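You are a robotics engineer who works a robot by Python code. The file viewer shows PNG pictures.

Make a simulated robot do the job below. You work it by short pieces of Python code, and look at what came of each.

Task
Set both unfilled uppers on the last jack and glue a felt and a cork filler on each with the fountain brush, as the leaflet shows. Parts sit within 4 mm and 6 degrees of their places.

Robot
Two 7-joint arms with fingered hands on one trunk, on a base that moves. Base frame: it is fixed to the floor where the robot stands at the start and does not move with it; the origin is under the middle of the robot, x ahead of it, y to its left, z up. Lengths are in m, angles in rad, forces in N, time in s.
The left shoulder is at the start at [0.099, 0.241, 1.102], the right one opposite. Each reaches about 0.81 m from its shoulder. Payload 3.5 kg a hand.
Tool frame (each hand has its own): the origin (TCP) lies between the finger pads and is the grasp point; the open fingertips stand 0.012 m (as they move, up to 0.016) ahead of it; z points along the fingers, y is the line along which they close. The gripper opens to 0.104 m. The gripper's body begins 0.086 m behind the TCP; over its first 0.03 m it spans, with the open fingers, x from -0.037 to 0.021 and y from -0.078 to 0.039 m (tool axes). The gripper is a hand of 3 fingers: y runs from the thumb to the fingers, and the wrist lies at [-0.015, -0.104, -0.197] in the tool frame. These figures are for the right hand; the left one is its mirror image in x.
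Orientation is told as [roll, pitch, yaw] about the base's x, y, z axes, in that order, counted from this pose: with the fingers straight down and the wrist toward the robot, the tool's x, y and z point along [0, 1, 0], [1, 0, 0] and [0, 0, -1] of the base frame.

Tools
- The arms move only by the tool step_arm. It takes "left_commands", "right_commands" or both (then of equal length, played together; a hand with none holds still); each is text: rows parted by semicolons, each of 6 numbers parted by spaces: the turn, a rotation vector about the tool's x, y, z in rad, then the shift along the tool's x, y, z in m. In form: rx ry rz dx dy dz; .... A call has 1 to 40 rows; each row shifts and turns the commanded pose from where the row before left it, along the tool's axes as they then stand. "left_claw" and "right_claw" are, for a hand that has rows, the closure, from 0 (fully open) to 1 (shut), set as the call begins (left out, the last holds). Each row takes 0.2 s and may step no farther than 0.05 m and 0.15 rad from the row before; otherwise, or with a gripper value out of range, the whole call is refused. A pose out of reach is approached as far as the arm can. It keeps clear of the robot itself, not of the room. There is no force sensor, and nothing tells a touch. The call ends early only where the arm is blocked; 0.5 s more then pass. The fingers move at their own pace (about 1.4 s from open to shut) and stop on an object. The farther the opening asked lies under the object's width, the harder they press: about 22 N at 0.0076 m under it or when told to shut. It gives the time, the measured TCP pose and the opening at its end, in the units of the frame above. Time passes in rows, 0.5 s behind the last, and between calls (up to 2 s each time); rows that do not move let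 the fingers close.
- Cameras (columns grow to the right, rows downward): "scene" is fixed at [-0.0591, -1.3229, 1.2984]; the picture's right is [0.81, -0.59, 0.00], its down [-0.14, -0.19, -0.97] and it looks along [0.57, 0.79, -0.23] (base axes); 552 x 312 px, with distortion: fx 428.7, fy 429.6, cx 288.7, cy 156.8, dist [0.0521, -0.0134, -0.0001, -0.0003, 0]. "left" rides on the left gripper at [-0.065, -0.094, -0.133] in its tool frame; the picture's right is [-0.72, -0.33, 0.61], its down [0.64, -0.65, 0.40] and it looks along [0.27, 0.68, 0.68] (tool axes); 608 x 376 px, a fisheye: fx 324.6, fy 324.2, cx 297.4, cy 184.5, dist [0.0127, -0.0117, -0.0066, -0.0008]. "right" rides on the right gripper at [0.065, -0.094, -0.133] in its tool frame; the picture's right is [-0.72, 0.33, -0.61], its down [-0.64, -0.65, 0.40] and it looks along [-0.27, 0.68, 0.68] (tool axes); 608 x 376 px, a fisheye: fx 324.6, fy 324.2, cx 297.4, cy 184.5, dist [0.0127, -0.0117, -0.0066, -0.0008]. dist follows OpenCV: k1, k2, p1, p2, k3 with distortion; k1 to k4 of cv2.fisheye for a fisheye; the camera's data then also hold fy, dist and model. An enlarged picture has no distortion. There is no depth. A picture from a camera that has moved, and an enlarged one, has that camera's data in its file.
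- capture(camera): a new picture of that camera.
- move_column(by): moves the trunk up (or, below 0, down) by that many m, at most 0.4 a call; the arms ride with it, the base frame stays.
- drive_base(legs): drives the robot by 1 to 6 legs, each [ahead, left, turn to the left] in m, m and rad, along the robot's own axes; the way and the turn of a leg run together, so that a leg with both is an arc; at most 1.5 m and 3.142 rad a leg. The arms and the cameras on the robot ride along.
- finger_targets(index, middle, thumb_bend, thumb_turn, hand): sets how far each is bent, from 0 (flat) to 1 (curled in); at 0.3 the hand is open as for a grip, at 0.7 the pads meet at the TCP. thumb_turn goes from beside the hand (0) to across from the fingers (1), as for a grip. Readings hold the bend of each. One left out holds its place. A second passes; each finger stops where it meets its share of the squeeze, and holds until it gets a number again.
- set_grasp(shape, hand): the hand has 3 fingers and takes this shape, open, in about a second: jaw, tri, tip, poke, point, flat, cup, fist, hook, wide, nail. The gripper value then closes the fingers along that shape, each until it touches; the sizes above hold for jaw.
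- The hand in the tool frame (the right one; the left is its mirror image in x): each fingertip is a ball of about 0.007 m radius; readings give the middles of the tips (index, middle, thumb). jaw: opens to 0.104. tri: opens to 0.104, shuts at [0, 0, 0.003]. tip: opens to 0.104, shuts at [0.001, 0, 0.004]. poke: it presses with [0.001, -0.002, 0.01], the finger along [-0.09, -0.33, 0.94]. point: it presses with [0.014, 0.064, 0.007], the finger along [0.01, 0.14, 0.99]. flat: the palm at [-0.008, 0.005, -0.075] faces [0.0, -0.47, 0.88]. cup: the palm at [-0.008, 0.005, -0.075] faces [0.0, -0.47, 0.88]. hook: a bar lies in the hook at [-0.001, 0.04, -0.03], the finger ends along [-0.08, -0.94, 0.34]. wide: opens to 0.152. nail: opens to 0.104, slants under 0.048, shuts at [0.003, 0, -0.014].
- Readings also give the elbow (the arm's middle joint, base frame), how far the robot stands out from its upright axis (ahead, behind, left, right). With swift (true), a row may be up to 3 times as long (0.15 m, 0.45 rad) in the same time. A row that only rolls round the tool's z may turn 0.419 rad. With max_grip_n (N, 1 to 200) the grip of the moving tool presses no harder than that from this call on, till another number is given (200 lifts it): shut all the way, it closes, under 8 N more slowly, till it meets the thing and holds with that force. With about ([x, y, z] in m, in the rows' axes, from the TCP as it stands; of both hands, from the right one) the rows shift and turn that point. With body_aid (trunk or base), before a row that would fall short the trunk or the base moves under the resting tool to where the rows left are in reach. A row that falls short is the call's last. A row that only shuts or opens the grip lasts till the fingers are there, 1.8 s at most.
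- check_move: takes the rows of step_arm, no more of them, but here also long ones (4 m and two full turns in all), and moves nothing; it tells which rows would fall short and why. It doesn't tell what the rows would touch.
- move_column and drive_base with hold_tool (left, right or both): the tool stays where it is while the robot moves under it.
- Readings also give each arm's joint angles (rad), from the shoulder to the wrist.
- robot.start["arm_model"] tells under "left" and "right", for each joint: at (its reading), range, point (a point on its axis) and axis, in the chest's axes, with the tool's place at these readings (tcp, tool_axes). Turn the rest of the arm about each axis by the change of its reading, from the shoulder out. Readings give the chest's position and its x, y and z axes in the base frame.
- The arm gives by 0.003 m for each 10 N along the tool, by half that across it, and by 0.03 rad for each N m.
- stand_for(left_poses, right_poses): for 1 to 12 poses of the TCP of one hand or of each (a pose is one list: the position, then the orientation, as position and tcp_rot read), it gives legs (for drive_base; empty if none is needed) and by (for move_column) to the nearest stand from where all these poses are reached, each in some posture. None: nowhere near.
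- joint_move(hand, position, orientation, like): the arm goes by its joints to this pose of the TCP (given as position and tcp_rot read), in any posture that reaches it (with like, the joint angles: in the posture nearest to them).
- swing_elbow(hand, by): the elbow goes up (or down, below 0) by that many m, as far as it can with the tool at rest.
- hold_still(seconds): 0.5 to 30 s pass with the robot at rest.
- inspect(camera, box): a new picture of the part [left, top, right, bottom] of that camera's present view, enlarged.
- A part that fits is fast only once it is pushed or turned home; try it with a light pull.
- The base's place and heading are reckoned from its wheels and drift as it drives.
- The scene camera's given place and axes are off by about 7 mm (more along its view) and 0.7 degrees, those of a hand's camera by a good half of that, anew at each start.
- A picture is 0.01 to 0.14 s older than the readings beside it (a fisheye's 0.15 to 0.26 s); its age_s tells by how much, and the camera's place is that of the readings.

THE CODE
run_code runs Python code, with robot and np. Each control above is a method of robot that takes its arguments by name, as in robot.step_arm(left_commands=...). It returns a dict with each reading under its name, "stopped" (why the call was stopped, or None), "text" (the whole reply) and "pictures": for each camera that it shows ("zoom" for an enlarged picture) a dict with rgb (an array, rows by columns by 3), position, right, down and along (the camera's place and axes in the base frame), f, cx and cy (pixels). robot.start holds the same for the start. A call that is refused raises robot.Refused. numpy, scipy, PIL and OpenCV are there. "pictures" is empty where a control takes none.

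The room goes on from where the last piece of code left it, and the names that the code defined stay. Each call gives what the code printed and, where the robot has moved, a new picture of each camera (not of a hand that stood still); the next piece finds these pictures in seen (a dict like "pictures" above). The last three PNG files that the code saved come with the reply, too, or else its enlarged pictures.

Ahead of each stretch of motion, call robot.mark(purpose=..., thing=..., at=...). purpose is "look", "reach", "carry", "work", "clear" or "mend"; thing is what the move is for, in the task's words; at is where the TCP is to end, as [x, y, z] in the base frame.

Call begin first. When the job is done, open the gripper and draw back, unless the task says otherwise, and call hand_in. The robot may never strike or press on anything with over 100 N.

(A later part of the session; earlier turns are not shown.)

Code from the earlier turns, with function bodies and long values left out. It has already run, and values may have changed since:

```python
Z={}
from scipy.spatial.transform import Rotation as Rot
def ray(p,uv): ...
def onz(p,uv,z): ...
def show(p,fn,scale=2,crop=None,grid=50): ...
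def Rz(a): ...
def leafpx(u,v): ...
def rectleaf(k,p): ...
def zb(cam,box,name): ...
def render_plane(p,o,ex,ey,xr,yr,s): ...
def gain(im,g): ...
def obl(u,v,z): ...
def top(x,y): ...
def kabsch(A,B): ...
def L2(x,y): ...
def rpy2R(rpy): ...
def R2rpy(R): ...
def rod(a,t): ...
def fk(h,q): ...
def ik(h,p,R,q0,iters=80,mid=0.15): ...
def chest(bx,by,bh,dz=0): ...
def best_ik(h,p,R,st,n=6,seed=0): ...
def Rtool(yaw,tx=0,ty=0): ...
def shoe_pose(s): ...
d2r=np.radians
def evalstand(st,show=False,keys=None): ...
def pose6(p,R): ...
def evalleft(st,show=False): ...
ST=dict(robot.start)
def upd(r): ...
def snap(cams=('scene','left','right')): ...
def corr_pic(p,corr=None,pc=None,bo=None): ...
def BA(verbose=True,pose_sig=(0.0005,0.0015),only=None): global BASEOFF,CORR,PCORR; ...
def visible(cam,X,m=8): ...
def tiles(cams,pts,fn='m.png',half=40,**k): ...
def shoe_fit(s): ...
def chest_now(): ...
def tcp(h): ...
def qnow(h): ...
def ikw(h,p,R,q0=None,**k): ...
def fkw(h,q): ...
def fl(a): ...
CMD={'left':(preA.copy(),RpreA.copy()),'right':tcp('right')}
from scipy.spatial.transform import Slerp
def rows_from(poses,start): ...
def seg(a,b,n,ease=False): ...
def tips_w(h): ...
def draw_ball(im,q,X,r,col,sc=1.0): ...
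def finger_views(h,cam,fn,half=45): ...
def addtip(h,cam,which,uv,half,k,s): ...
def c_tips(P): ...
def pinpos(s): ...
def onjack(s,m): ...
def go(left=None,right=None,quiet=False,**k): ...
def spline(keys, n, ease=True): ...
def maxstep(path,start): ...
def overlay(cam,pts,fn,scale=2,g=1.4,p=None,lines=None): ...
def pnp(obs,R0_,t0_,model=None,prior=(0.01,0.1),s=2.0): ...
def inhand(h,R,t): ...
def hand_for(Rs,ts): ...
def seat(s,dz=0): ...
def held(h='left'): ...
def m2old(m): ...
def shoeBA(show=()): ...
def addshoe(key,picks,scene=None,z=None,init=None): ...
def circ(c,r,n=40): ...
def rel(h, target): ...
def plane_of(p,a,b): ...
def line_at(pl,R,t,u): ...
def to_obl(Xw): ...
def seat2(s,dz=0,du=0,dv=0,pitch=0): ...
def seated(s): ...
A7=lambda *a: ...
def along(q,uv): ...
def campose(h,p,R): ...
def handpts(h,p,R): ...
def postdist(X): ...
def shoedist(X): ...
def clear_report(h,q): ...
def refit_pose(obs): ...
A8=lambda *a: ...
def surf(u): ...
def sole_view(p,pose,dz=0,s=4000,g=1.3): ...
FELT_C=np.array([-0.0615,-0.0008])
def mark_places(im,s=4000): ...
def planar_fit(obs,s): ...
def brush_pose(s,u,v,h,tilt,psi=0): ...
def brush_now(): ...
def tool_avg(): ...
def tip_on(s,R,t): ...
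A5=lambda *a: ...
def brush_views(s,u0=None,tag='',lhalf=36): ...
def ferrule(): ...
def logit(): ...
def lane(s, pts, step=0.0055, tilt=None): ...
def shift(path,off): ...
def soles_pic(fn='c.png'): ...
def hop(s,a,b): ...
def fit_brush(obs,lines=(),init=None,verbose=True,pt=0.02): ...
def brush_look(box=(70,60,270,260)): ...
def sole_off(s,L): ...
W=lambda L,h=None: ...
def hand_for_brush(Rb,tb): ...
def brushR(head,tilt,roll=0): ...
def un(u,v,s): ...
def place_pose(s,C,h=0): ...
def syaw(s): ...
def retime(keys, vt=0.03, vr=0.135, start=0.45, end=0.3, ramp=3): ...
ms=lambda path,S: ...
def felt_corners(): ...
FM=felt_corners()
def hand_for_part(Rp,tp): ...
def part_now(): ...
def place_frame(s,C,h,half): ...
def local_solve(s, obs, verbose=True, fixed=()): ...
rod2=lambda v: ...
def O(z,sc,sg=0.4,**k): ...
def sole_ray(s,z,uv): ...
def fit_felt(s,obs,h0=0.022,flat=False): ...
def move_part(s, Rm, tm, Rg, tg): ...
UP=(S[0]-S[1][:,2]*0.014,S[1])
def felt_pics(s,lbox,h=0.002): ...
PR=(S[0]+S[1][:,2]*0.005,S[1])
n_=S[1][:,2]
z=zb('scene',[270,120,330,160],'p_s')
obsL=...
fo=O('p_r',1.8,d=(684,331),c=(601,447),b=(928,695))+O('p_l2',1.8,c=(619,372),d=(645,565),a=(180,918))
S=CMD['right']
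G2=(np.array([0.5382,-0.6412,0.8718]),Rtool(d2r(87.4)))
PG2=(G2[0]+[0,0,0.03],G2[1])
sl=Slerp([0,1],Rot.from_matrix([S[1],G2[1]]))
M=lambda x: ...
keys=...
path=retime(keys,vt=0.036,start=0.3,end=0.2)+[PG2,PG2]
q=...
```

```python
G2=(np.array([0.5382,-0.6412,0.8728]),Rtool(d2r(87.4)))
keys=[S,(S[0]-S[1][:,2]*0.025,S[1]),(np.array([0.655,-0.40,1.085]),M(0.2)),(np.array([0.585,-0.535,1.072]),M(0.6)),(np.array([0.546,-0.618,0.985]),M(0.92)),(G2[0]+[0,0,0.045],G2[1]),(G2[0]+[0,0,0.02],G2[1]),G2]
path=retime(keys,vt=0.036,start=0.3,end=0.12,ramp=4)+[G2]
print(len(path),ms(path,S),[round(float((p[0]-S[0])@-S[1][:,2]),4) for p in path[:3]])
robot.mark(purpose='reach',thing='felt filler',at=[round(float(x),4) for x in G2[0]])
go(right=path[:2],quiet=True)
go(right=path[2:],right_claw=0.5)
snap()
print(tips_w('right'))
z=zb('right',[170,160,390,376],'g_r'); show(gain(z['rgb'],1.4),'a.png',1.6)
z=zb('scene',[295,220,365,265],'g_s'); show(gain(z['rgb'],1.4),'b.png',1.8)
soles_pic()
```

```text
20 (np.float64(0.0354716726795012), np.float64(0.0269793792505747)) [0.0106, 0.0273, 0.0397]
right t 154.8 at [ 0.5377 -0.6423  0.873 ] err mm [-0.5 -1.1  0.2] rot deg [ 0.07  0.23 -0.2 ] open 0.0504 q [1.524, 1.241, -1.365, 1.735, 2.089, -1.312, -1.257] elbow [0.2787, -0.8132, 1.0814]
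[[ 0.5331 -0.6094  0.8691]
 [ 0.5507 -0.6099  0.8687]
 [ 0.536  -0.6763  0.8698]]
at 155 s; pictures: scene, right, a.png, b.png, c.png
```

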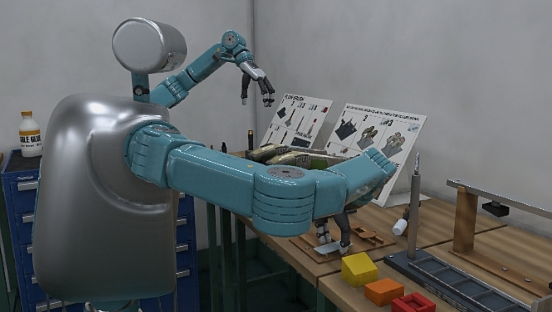

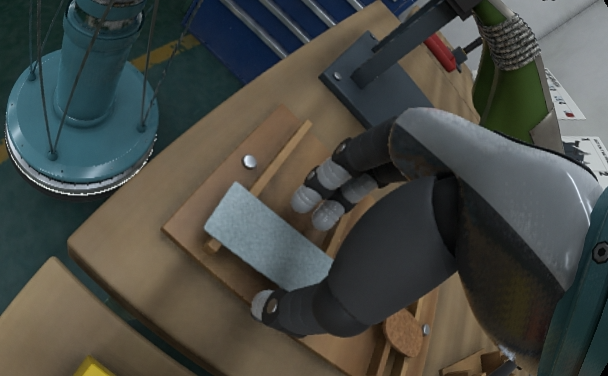

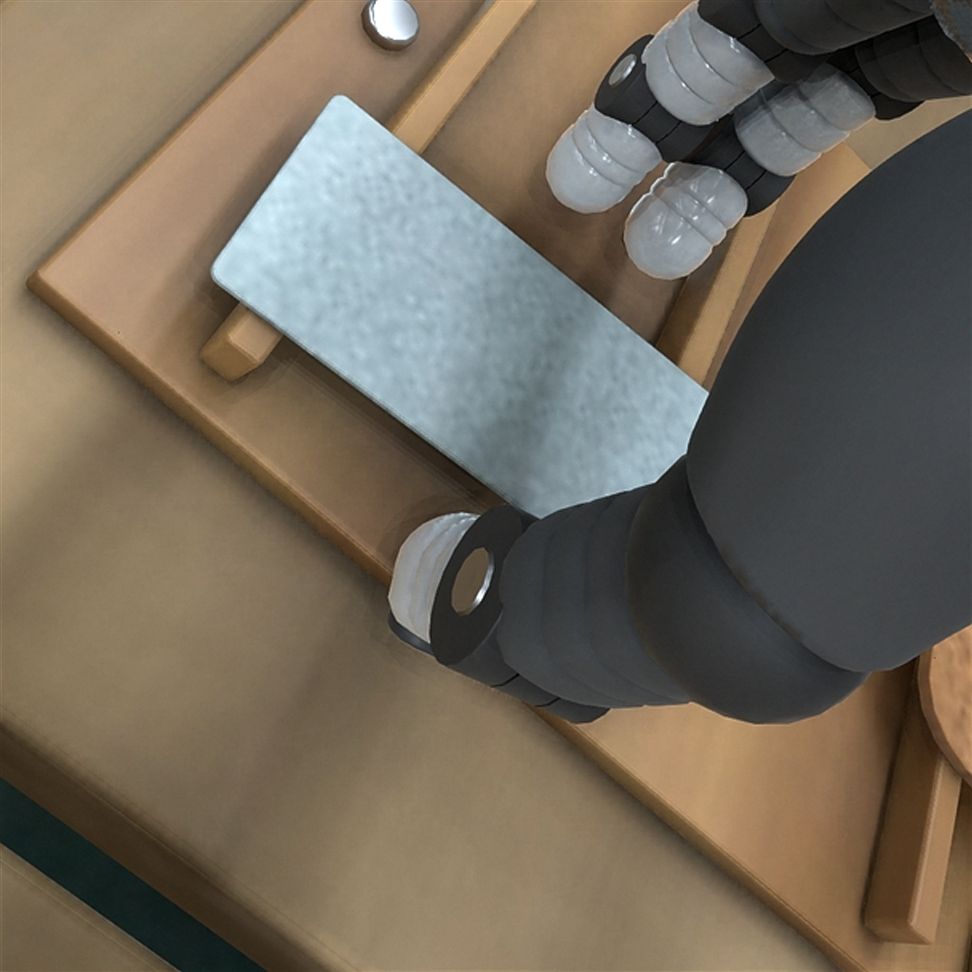

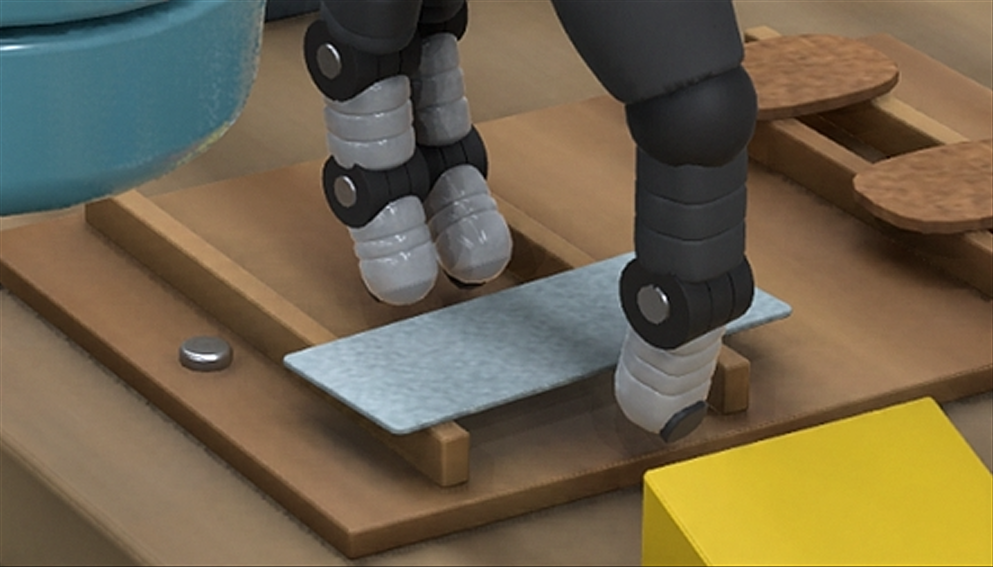

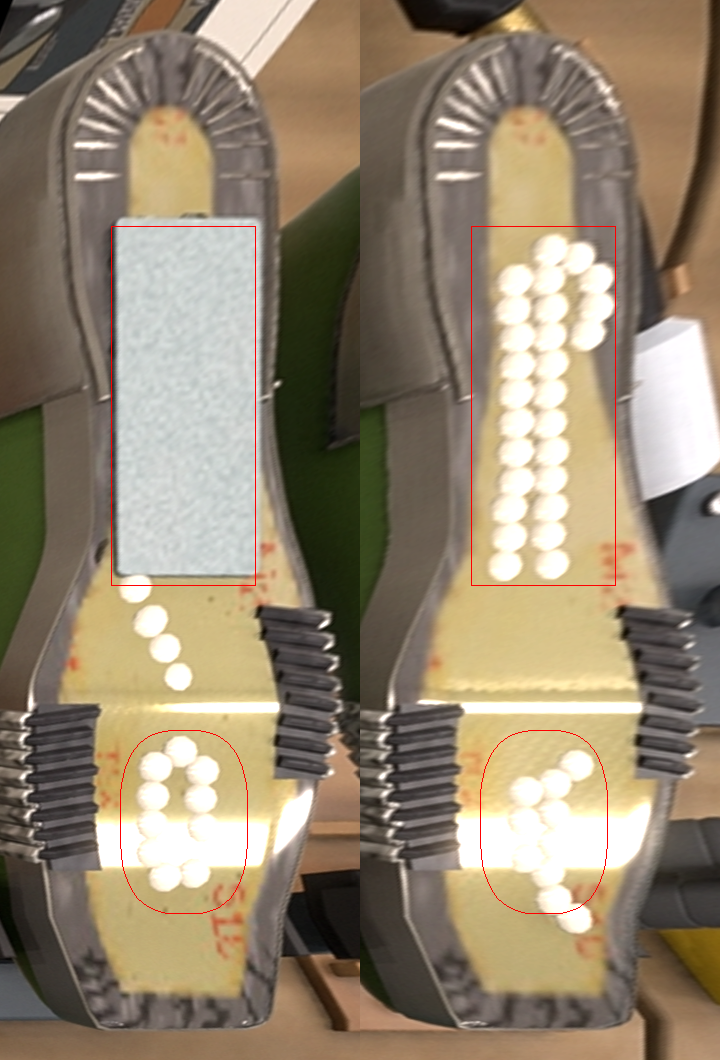

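```python
go(right=[G2],right_claw=1.0,max_grip_n=6)
print(ST['right_fingertips'])
snap(('scene','right'))
z=zb('right',[170,160,390,376],'g_r'); show(gain(z['rgb'],1.4),'a.png',1.6)
z=zb('scene',[295,220,365,265],'g_s'); show(gain(z['rgb'],1.4),'b.png',1.8)
PH_t=np.array([-0.0013,-0.0003,0.0045]); PH_R=Rz(d2r(1.2))@np.diag([-1.,1,-1])
S=CMD['right']; PRE=hand_for_part(*place_frame(-1,FELT_C,0.016,0.044))
sl=Slerp([0,1],Rot.from_matrix([S[1],PRE[1]])); M=lambda x:sl(x).as_matrix()
keys=[S,(S[0]+[0,0,0.03],S[1]),(np.array([0.552,-0.622,0.985]),M(0.15)),(np.array([0.605,-0.545,1.062]),M(0.55)),(np.array([0.655,-0.465,1.068]),M(0.92)),(PRE[0]+[-0.002,-0.005,0.012],PRE[1]),PRE]
path=retime(keys,vt=0.03,start=0.22,end=0.15,ramp=3)+[PRE,PRE]
print(len(path),ms(path,S)); print(robot.check_move(right_commands=rows_from(path,S))['text'])
q=qnow('right')
for p,R in path[::2]:
    q,err,mg,P=ikw('right',p,R,q); Xf=np.array([p+R@(PH_t+PH_R@v) for v in FM.values()]); print(np.round(q,2),round(mg,2),clear_report('right',q),'felt',shoedist(Xf).min().round(3))
```

```text
right t 156.1 at [ 0.537  -0.6406  0.8745] err mm [-1.2  0.6  1.7] rot deg [ 0.07  0.23 -0.2 ] open 0.0301 q [1.524, 1.243, -1.363, 1.737, 2.089, -1.314, -1.255] elbow [0.276, -0.8149, 1.0803]
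[[0.006, 0.0199, 0.0052], [-0.0109, 0.0211, 0.0035], [-0.0004, -0.0256, 0.003]]
19 (np.float64(0.028402260166092885), np.float64(0.028649404235625904))
every row is in reach
right fingertips at the last pose, as now bent (base frame): [[0.668, -0.404, 1.04], [0.684, -0.405, 1.036], [0.669, -0.449, 1.039]]
[ 1.35  1.22 -1.12  1.74  2.03 -1.39 -1.22] 0.62 tcp [ 0.538 -0.641  0.879] elbow [ 0.28 -0.81  1.06] post 0.033 shoes 0.119 felt 0.179
[ 1.39  1.21 -1.05  1.74  2.05 -1.47 -1.16] 0.54 tcp [ 0.539 -0.641  0.914] elbow [ 0.28 -0.81  1.07] post 0.033 shoes 0.118 felt 0.172
[ 1.58  1.15 -1.11  1.7   2.11 -1.56 -1.04] 0.44 tcp [ 0.547 -0.628  0.968] elbow [ 0.3  -0.81  1.09] post 0.048 shoes 0.105 felt 0.159
[ 1.76  1.04 -1.18  1.61  2.16 -1.63 -0.93] 0.38 tcp [ 0.565 -0.604  1.016] elbow [ 0.34 -0.79  1.11] post 0.076 shoes 0.080 felt 0.132
[ 1.86  0.87 -1.21  1.47  2.17 -1.67 -0.83] 0.34 tcp [ 0.59  -0.568  1.052] elbow [ 0.38 -0.77  1.13] post 0.103 shoes 0.046 felt 0.094
[ 1.89  0.68 -1.21  1.3   2.15 -1.69 -0.77] 0.32 tcp [ 0.62  -0.523  1.065] elbow [ 0.42 -0.73  1.14] post 0.111 shoes 0.012 felt 0.047
[ 1.9   0.48 -1.2   1.09  2.11 -1.71 -0.74] 0.3 tcp [ 0.65  -0.474  1.068] elbow [ 0.45 -0.68  1.15] post 0.124 shoes 0.014 felt 0.014
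[ 1.88  0.33 -1.18  0.95  2.05 -1.7  -0.74] 0.31 tcp [ 0.67  -0.432  1.058] elbow [ 0.47 -0.64  1.14] post 0.145 shoes 0.007 felt 0.003
[ 1.85  0.32 -1.18  0.96  2.03 -1.68 -0.74] 0.33 tcp [ 0.673 -0.425  1.044] elbow [ 0.48 -0.63  1.14] post 0.144 shoes 0.009 felt 0.0
[ 1.85  0.32 -1.18  0.96  2.03 -1.68 -0.74] 0.33 tcp [ 0.673 -0.425  1.044] elbow [ 0.48 -0.63  1.14] post 0.144 shoes 0.009 felt 0.0
at 156 s; pictures: scene, right, a.png, b.png
```

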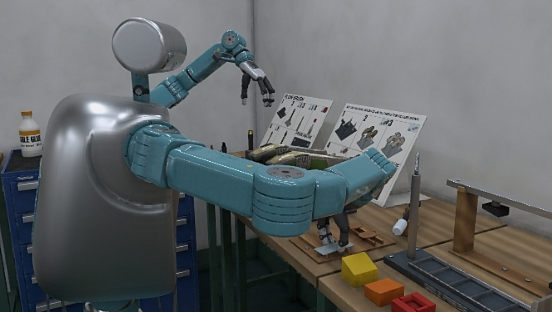

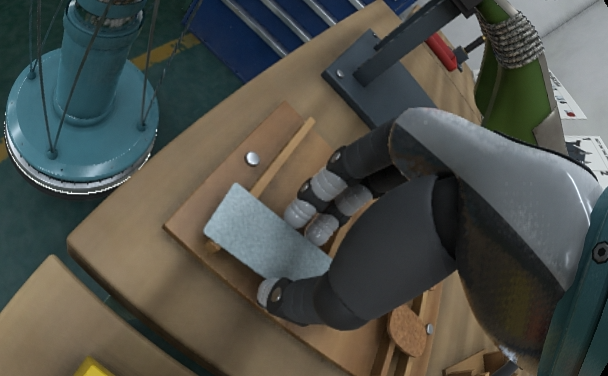

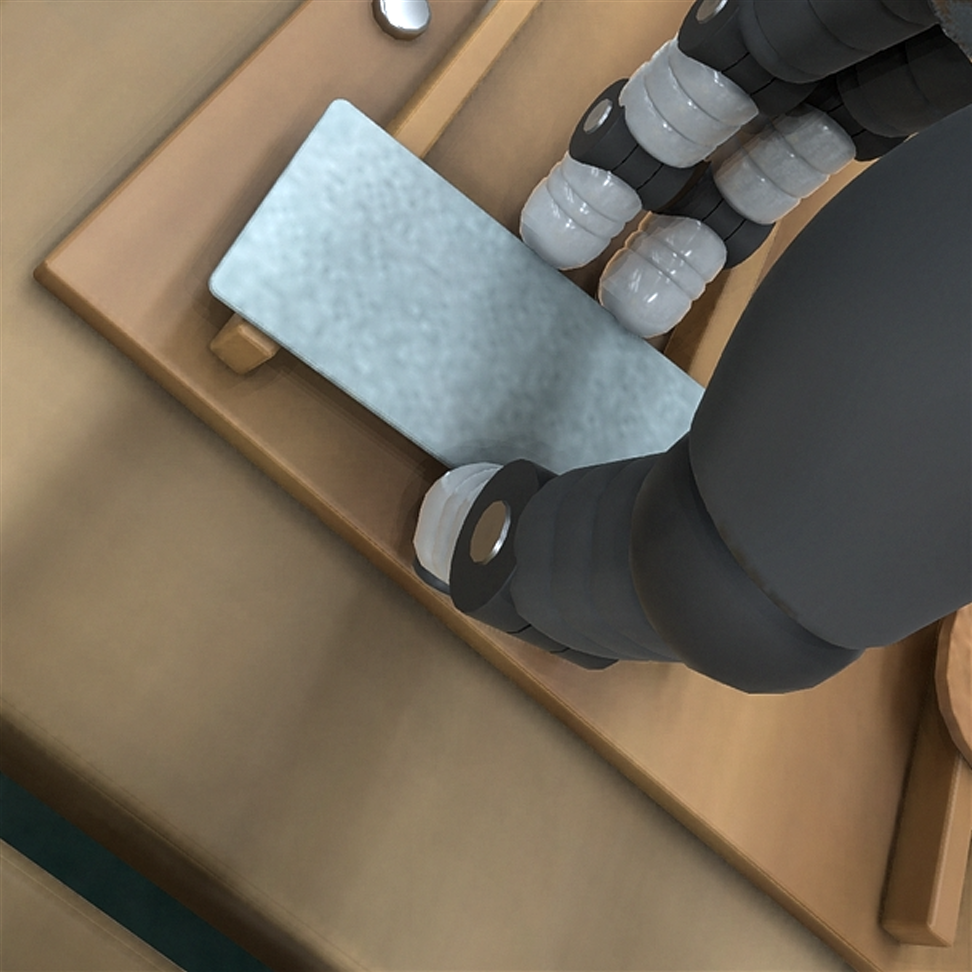

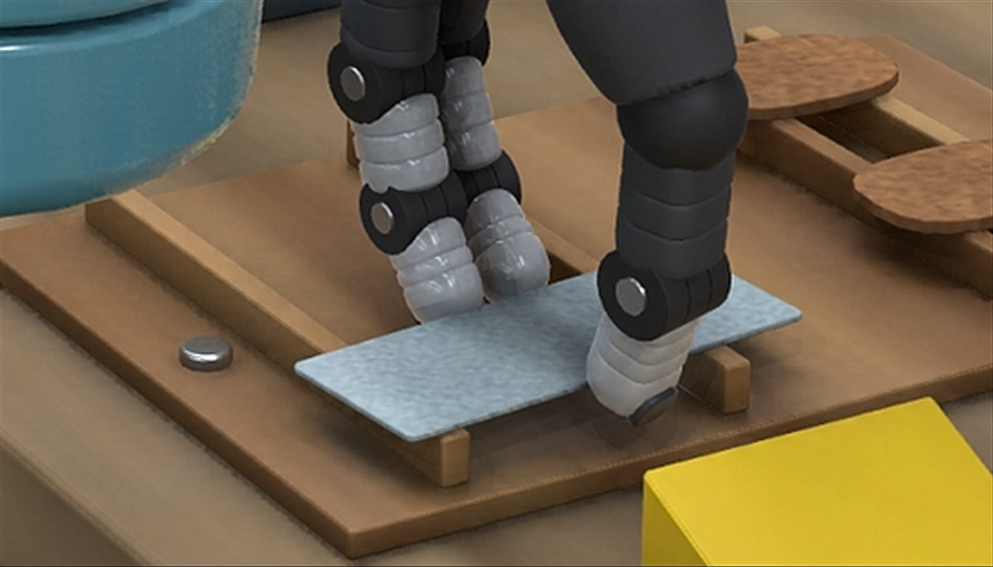

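```python
PH_t=np.array([-0.0008,-0.002,0.005])
PRE=hand_for_part(*place_frame(-1,FELT_C,0.015,0.044))
keys=[S,(S[0]+[0,0,0.03],S[1]),(np.array([0.552,-0.622,0.985]),M(0.15)),(np.array([0.605,-0.548,1.065]),M(0.55)),(np.array([0.655,-0.465,1.070]),M(0.92)),(PRE[0]+[-0.002,-0.005,0.012],PRE[1]),PRE]
path=retime(keys,vt=0.03,start=0.22,end=0.15,ramp=3)+[PRE,PRE]
robot.mark(purpose='carry',thing='felt filler',at=[round(float(x),4) for x in hand_for_part(*place_frame(-1,FELT_C,0.007,0.044))[0]])
go(right=path)
snap()
print(ST['right_fingertips'])
felt_pics(-1,[280,15,385,115],0.015)
z=zb('scene',[275,122,345,168],'p_s'); show(gain(z['rgb'],1.4),'c.png',1.6)
```

```text
right t 160.1 at [ 0.6734 -0.4235  1.0418] err mm [ 0.  -0.5 -1.1] rot deg [ 0.21  0.23 -0.07] open 0.0002 q [1.902, 0.328, -1.325, 0.946, 2.147, -1.62, -0.787] elbow [0.4733, -0.6348, 1.1506]
[[0.0062, 0.0042, 0.0042], [-0.0113, 0.0035, 0.0028], [-0.0011, -0.0048, 0.0018]]
at 160 s; pictures: scene, right, a.png, b.png, c.png
```

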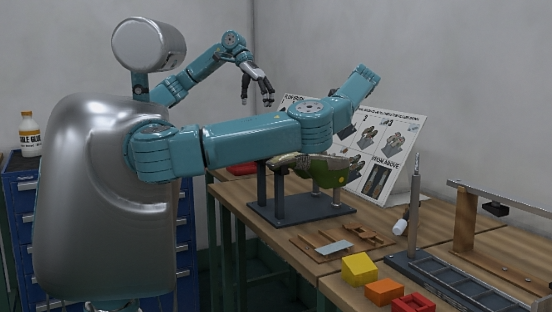

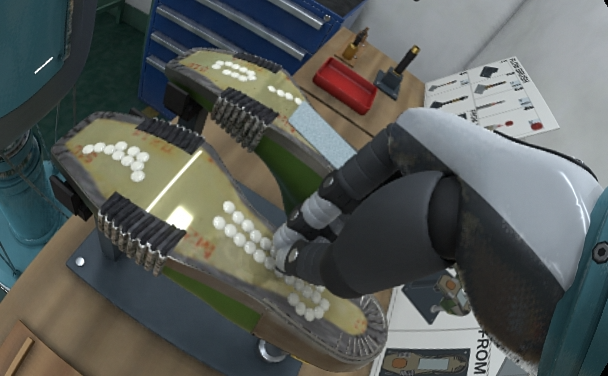

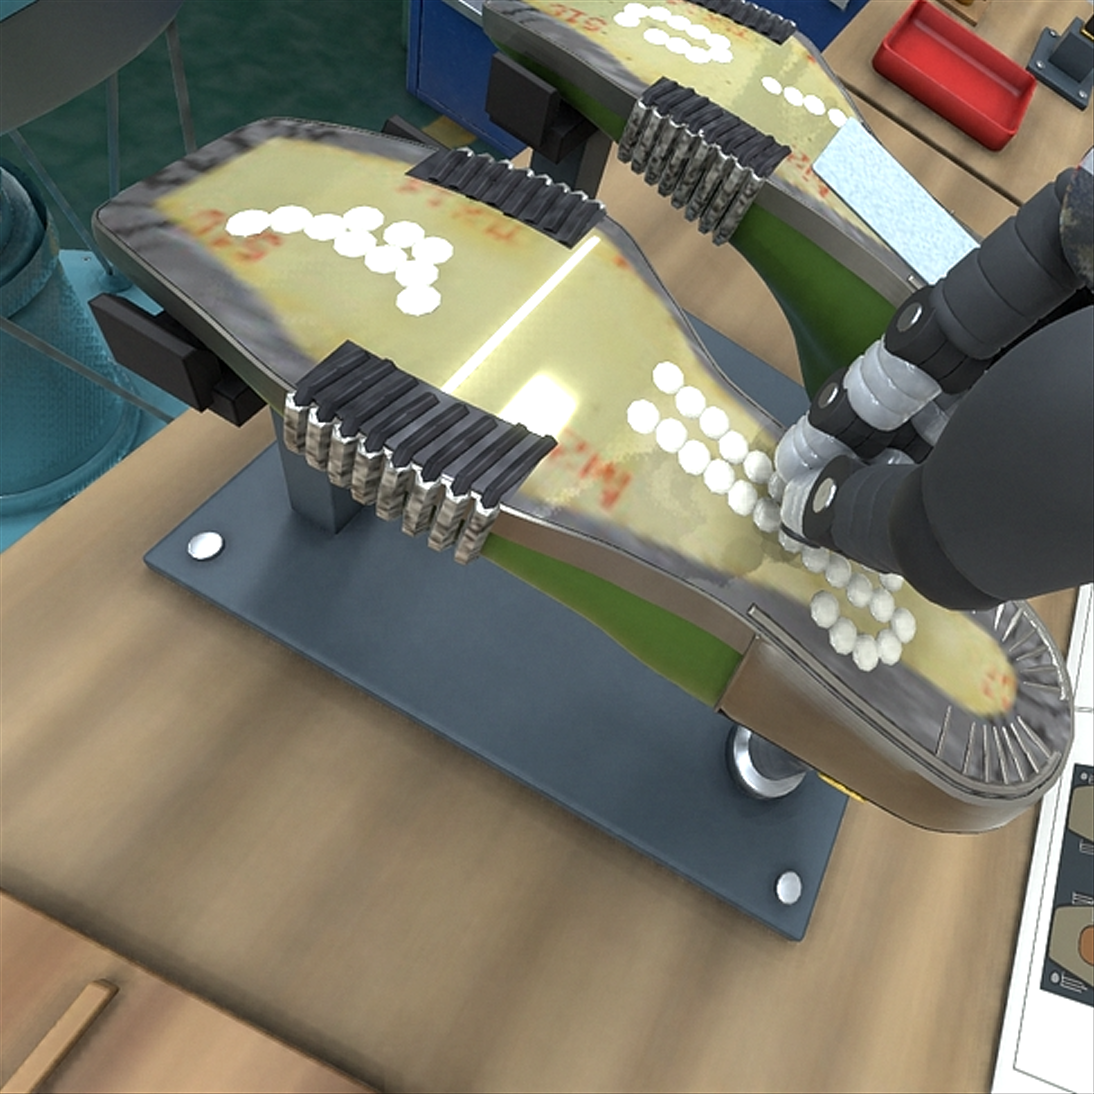

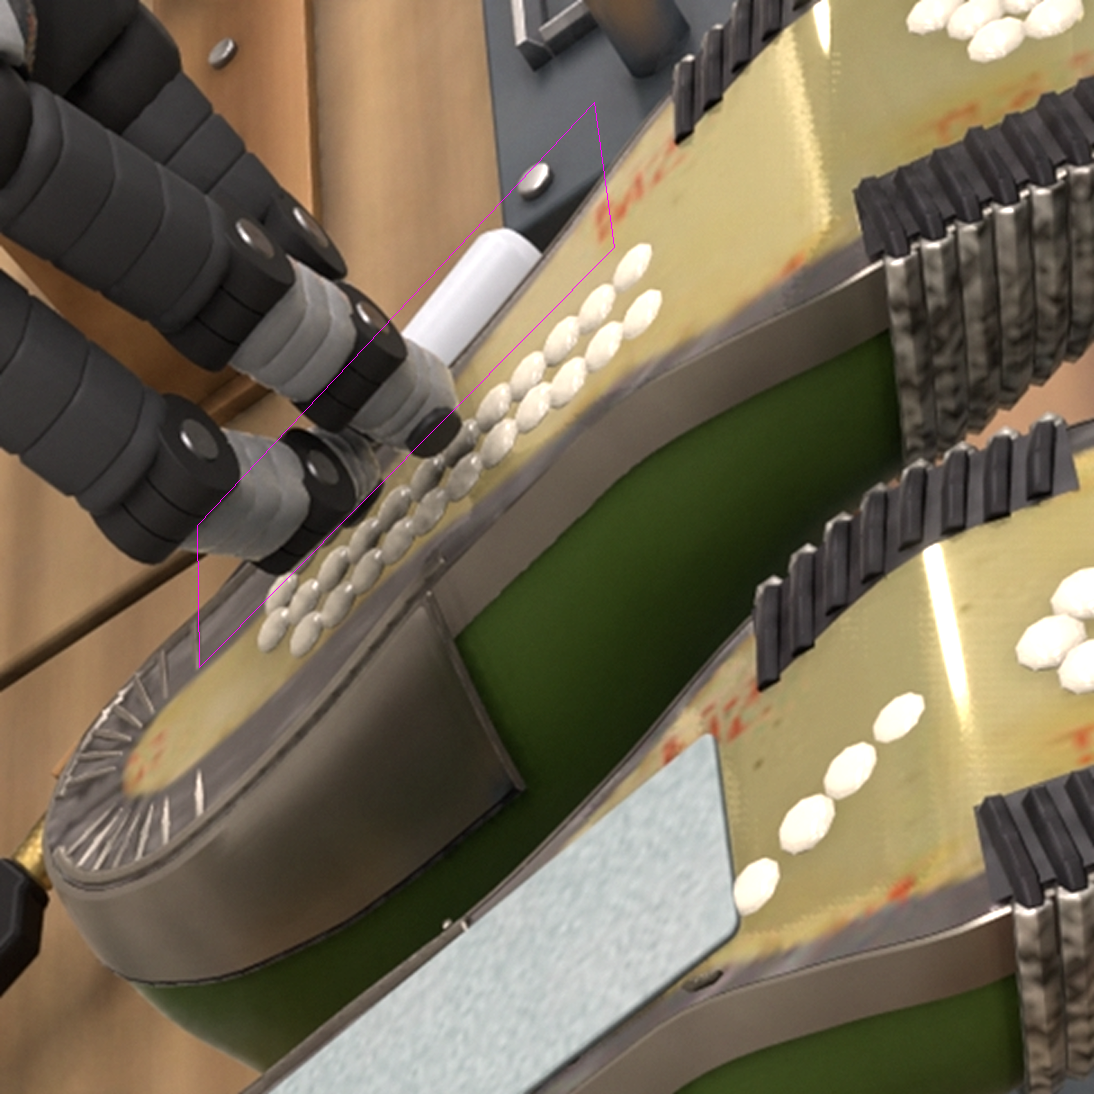

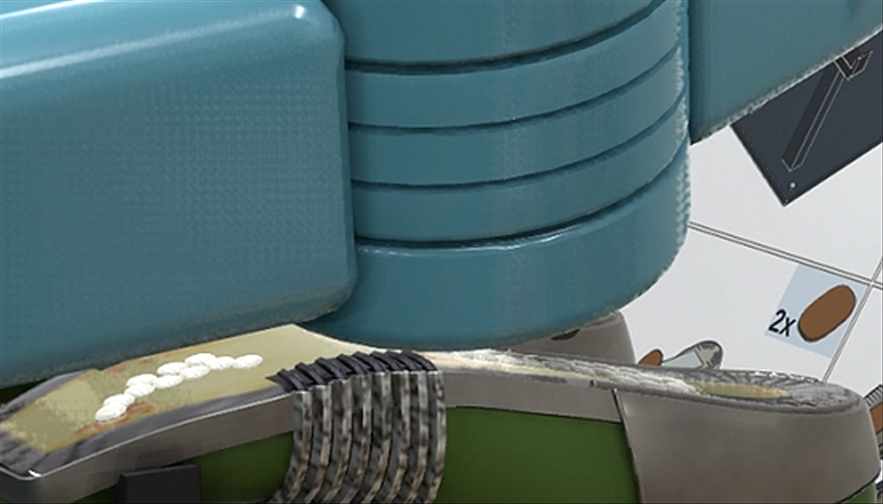

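```python
z=zb('scene',[295,220,365,265],'g_s')
c2=np.array([0.5382,-0.6412,0.8676]); pts={k:Rz(d2r(-2.6))@v+c2 for k,v in FM.items()}
overlay('scene',pts,'a.png',scale=1.8,p=z)
```

```text
at 160 s; pictures: a.png
```

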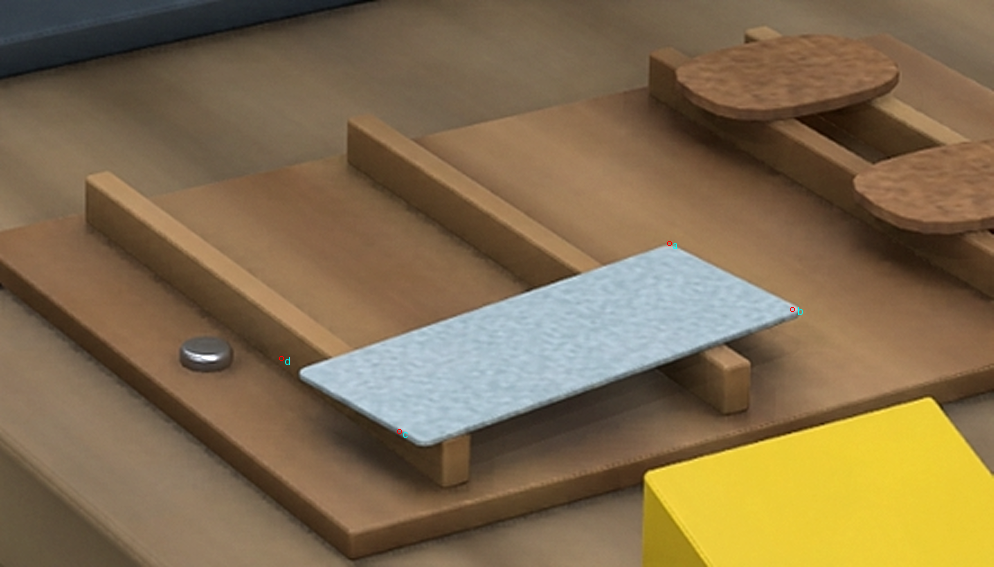

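```python
q=corr_pic(Z['g_s']); P_={k:onz(q,un(*v,1.8),0.8676) for k,v in dict(a=(677,243),b=(803,313),c=(422,445),d=(297,373)).items()}
P0={k:onz(q,un(*v,1.8),0.8676) for k,v in dict(b=(795,309),c=(398,434),d=(281,357)).items()}
print(P_,P0)
c2=np.mean(list(P_.values()),0); e=P_['a']-P_['d']+P_['b']-P_['c']; h2=np.degrees(np.arctan2(e[1],e[0])); print(c2,h2,(P0['b']+P0['d'])/2,np.degrees(np.arctan2(*(P0['b']-P0['c'])[1::-1])))
def tool_ray(z,uv,pR):
    q=corr_pic(z,pc=np.zeros(6)); p,R=pR; return R.T@(q['position']-p),R.T@ray(q,uv)[0]
pR=tcp('right'); zg=zb('right',[170,160,390,376],'tmp')
for nm,z,sc,dd in [('grip1',zg,1.6,dict(d=(360,83),c=(222,266))),('hover1',Z['p_r'],1.8,dict(d=(697,307),c=(610,423))),('open2',zg,1.6,dict(d=(341,91),c=(207,273))),('grip2',zg,1.6,dict(d=(341,95),c=(206,285)))]:
    for k,uv in dd.items():
        o,d=tool_ray(z,un(*uv,sc),pR); print(nm,k,((o+d*(0.004-o[2])/d[2])*1000).round(1))
```

```text
{'a': array([ 0.5854, -0.6266,  0.8676]), 'b': array([ 0.583 , -0.6629,  0.8676]), 'c': array([ 0.4921, -0.6628,  0.8676]), 'd': array([ 0.4925, -0.6279,  0.8676])} {'b': array([ 0.583 , -0.6608,  0.8676]), 'c': array([ 0.4915, -0.6571,  0.8676]), 'd': array([ 0.4942, -0.6211,  0.8676])}
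[ 0.5383 -0.6451  0.8676] 0.3731160393013234 [ 0.5386 -0.641   0.8676] -2.3198573908060185
grip1 d [43.8 16.5  4. ]
grip1 c [ 44.8 -18.8   4. ]
hover1 d [44.2 16.4  4. ]
hover1 c [ 45.1 -18.3   4. ]
open2 d [45.3 13.3  4. ]
open2 c [ 45.8 -20.7   4. ]
grip2 d [45.  12.7  4. ]
grip2 c [ 45.  -22.1   4. ]
at 160 s; pictures: 611_zoom.png
```

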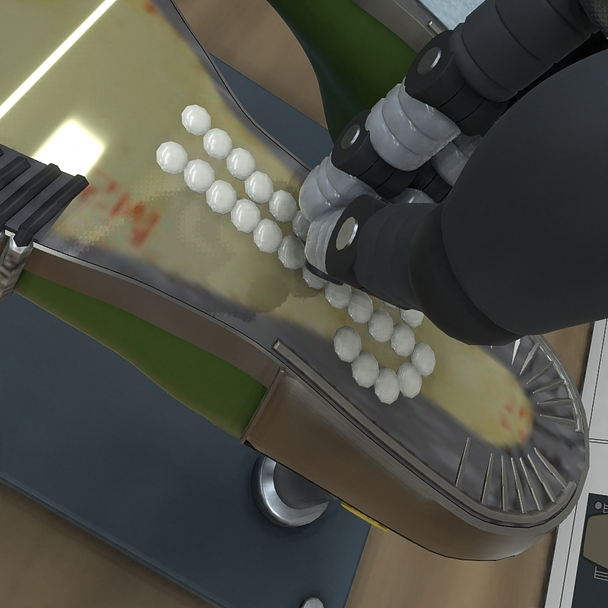

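```python
S=CMD['right']; G2=(np.array([0.5380,-0.6447,0.8708]),Rtool(d2r(90.3)))
sl=Slerp([0,1],Rot.from_matrix([S[1],G2[1]])); M=lambda x:sl(x).as_matrix()
keys=[S,(S[0]+[0,-0.003,0.02],S[1]),(np.array([0.650,-0.475,1.074]),M(0.12)),(np.array([0.595,-0.56,1.06]),M(0.5)),(np.array([0.548,-0.628,0.975]),M(0.92)),(G2[0]+[0,0,0.045],G2[1]),(G2[0]+[0,0,0.02],G2[1]),G2]
path=retime(keys,vt=0.036,start=0.35,end=0.12,ramp=4)+[G2,G2]
print(len(path),ms(path,S))
robot.mark(purpose='mend',thing='felt filler',at=[round(float(x),4) for x in G2[0]])
go(right=path,right_claw=0.5)
snap(('scene','right'))
print(tips_w('right'))
z=zb('right',[170,160,390,376],'g_r'); show(gain(z['rgb'],1.4),'a.png',1.6)
z=zb('scene',[295,220,365,265],'g_s'); show(gain(z['rgb'],1.4),'b.png',1.8)
```

```text
18 (np.float64(0.03354618142834198), np.float64(0.035771568355638765))
right t 163.8 at [ 0.5361 -0.645   0.8697] err mm [-1.9 -0.3 -1.1] rot deg [-0.17 -0.    0.11] open 0.0501 q [1.496, 1.234, -1.312, 1.719, 2.091, -1.367, -1.307] elbow [0.2833, -0.8136, 1.0708]
[[ 0.5305 -0.6122  0.8647]
 [ 0.5476 -0.612   0.8652]
 [ 0.5357 -0.6793  0.8666]]
at 164 s; pictures: scene, right, a.png, b.png
```

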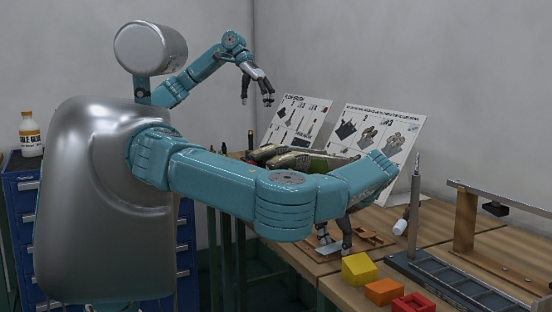

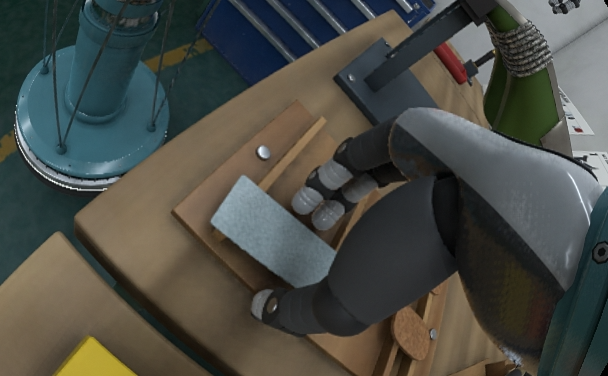

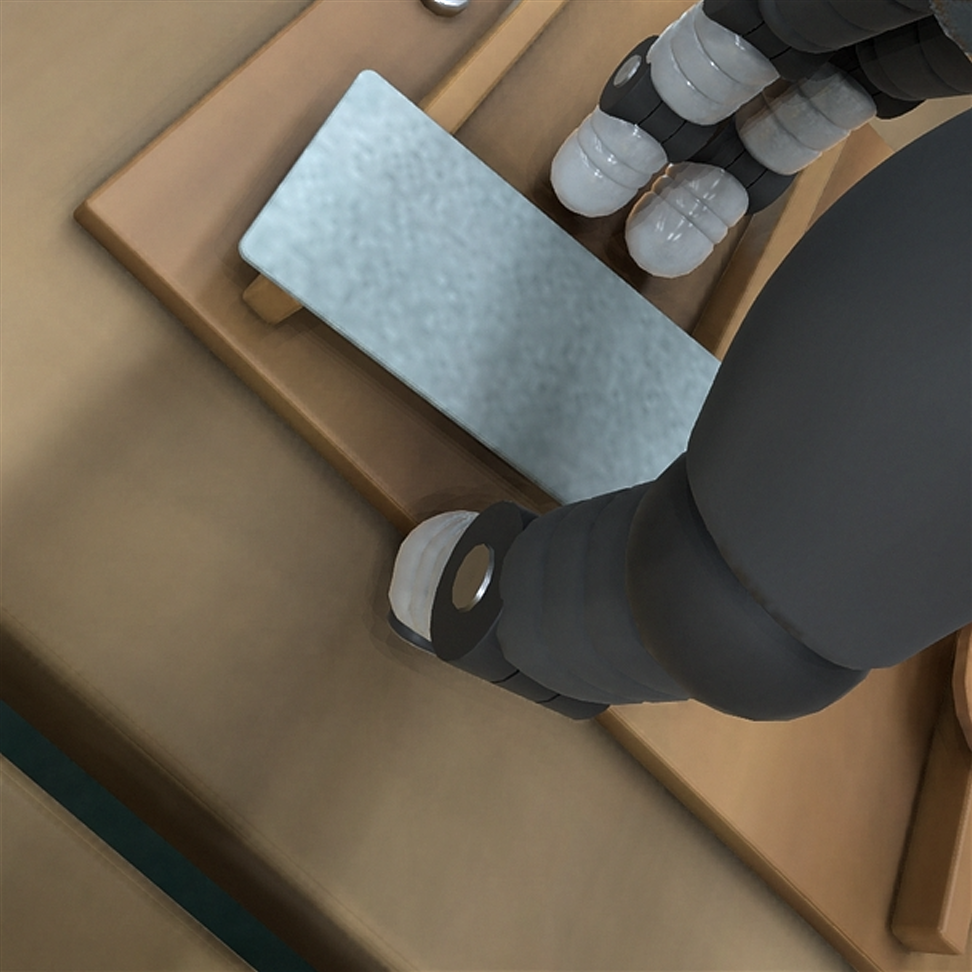

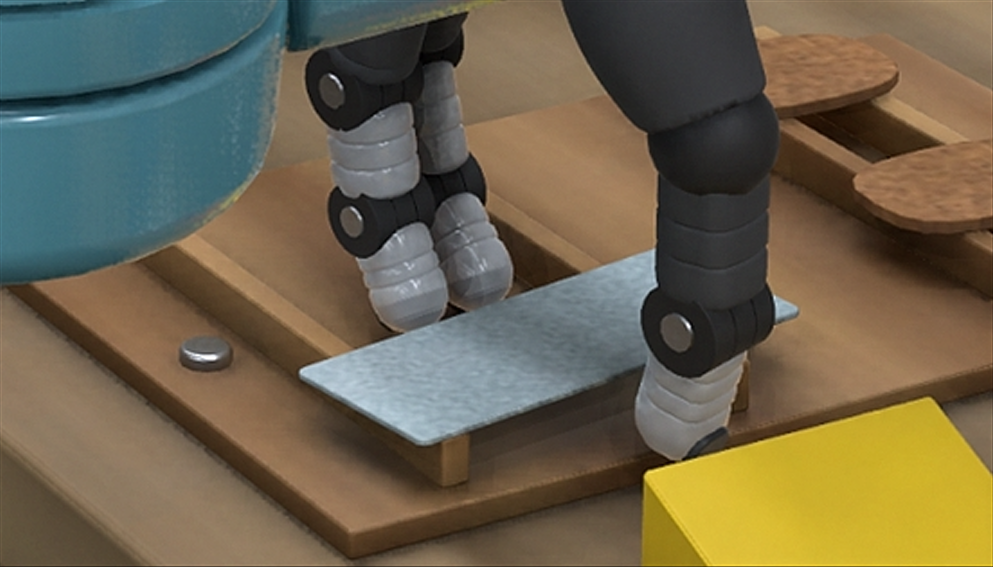

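```python
go(right=[G2],right_claw=1.0,max_grip_n=6)
print(ST['right_fingertips'])
snap(('right',)); z=zb('right',[170,160,390,376],'g_r'); show(gain(z['rgb'],1.4),'a.png',1.2)
S=CMD['right']
robot.mark(purpose='carry',thing='felt filler',at=[round(float(x),4) for x in hand_for_part(*place_frame(-1,FELT_C,0.007,0.044))[0]])
go(right=[(S[0]+[0,0,d],S[1]) for d in (0.003,0.009,0.018,0.03)])
print(ST['right_fingertips'])
snap(('scene','right'))
z=zb('right',[170,160,390,376],'g_r2'); show(gain(z['rgb'],1.4),'b.png',1.6)
z=zb('scene',[295,210,365,260],'g_s'); show(gain(z['rgb'],1.4),'c.png',1.8)
```

```text
right t 165.3 at [ 0.5362 -0.645   0.87  ] err mm [-1.8 -0.3 -0.8] rot deg [-0.17 -0.    0.11] open 0.0332 q [1.496, 1.234, -1.312, 1.719, 2.091, -1.367, -1.306] elbow [0.2833, -0.8136, 1.0708]
[[0.0059, 0.0241, 0.0035], [-0.0111, 0.0242, 0.0041], [-0.0006, -0.0233, 0.0027]]
right t 166.5 at [ 0.5379 -0.6442  0.9001] err mm [-0.1  0.5 -0.7] rot deg [-0.06 -0.17  0.11] open 0.0332 q [1.543, 1.234, -1.274, 1.726, 2.108, -1.429, -1.255] elbow [0.2799, -0.8152, 1.078]
[[0.0059, 0.0241, 0.0035], [-0.0111, 0.0242, 0.0041], [-0.0006, -0.0233, 0.0027]]
at 166 s; pictures: scene, right, a.png, b.png, c.png
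```

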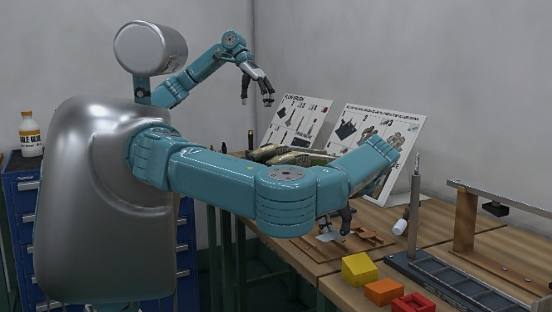

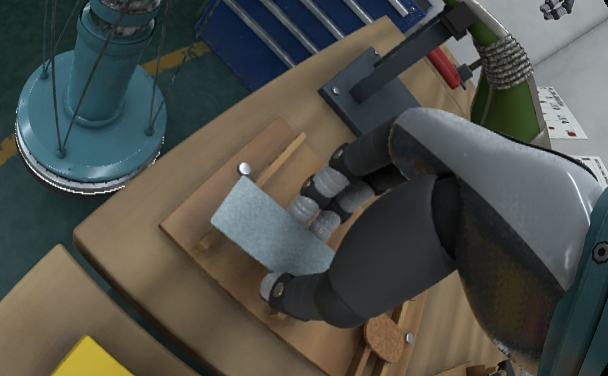

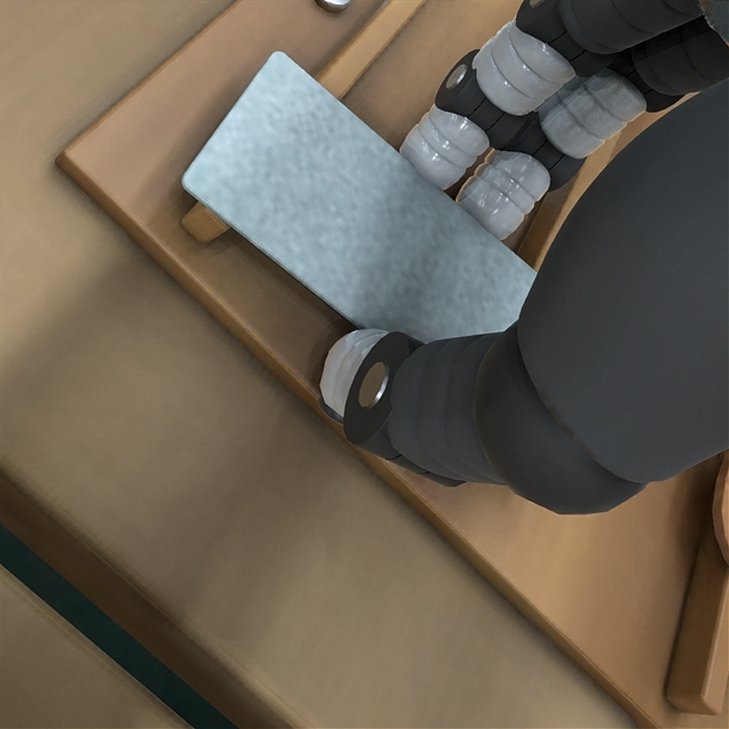

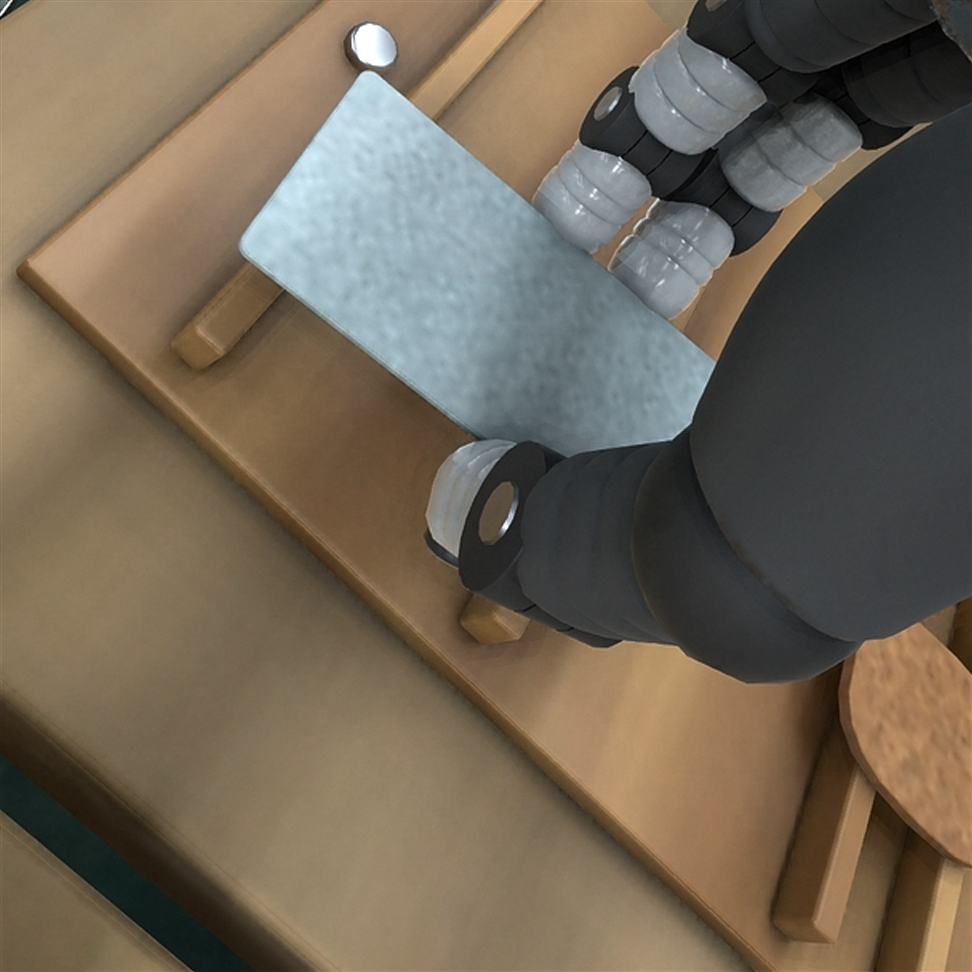

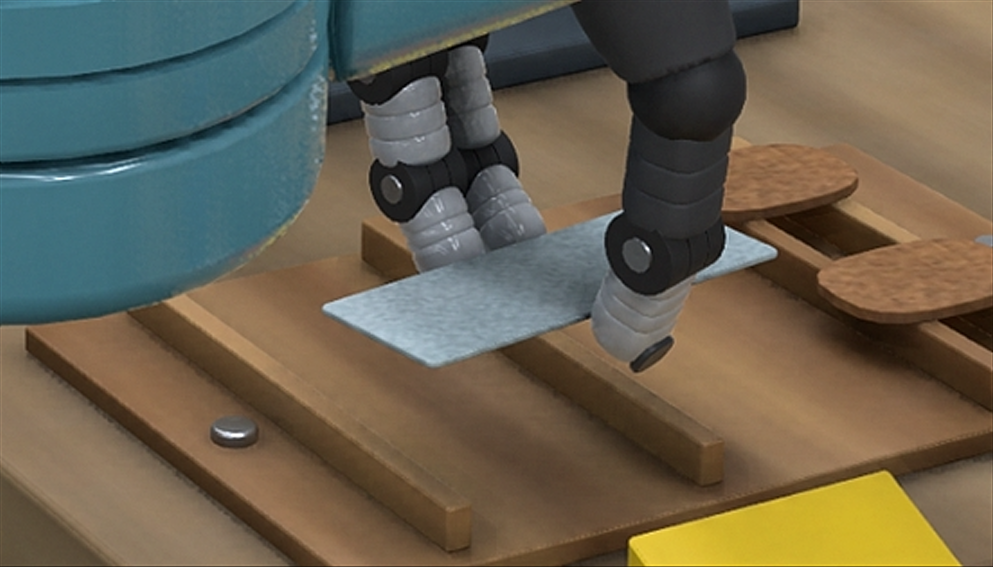

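```python
pR=tcp('right')
for k,uv in dict(d=(368,67),c=(236,247),e1=(716,361),e2=(478,437)).items():
    o,d=tool_ray(Z['g_r2'],un(*uv,1.6),pR); print(k,((o+d*(0.0025-o[2])/d[2])*1000).round(1))
PH_t=np.array([-0.0018,0.0008,0.003]); PH_R=Rz(d2r(1.4))@np.diag([-1.,1,-1])
S=CMD['right']; PRE=hand_for_part(*place_frame(-1,FELT_C,0.016,0.044))
sl=Slerp([0,1],Rot.from_matrix([S[1],PRE[1]])); M=lambda x:sl(x).as_matrix()
keys=[S,(np.array([0.552,-0.625,0.985]),M(0.15)),(np.array([0.605,-0.548,1.065]),M(0.55)),(np.array([0.655,-0.465,1.070]),M(0.92)),(PRE[0]+[-0.002,-0.005,0.012],PRE[1]),PRE]
path=retime(keys,vt=0.03,start=0.5,end=0.12,ramp=3)+[PRE,PRE]
go(right=path)
snap()
print(ST['right_fingertips'])
felt_pics(-1,[280,15,385,115],0.017)
z=zb('scene',[275,122,345,168],'p_s'); show(gain(z['rgb'],1.4),'c.png',1.6)
```

```text
d [43.7 18.3  2.5]
c [ 44.4 -16.8   2.5]
e1 [-27.5  17.8   2.5]
e2 [  4.5 -17.6   2.5]
right t 169.9 at [ 0.6708 -0.4253  1.0405] err mm [-0.9  0.3 -1.7] rot deg [ 0.08  0.01 -0.04] open 0.032 q [1.902, 0.346, -1.295, 0.984, 2.131, -1.625, -0.761] elbow [0.4719, -0.64, 1.1426]
[[0.0059, 0.0241, 0.0035], [-0.0111, 0.0242, 0.0041], [0.0014, -0.0234, 0.0032]]
at 170 s; pictures: scene, right, a.png, b.png, c.png
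```

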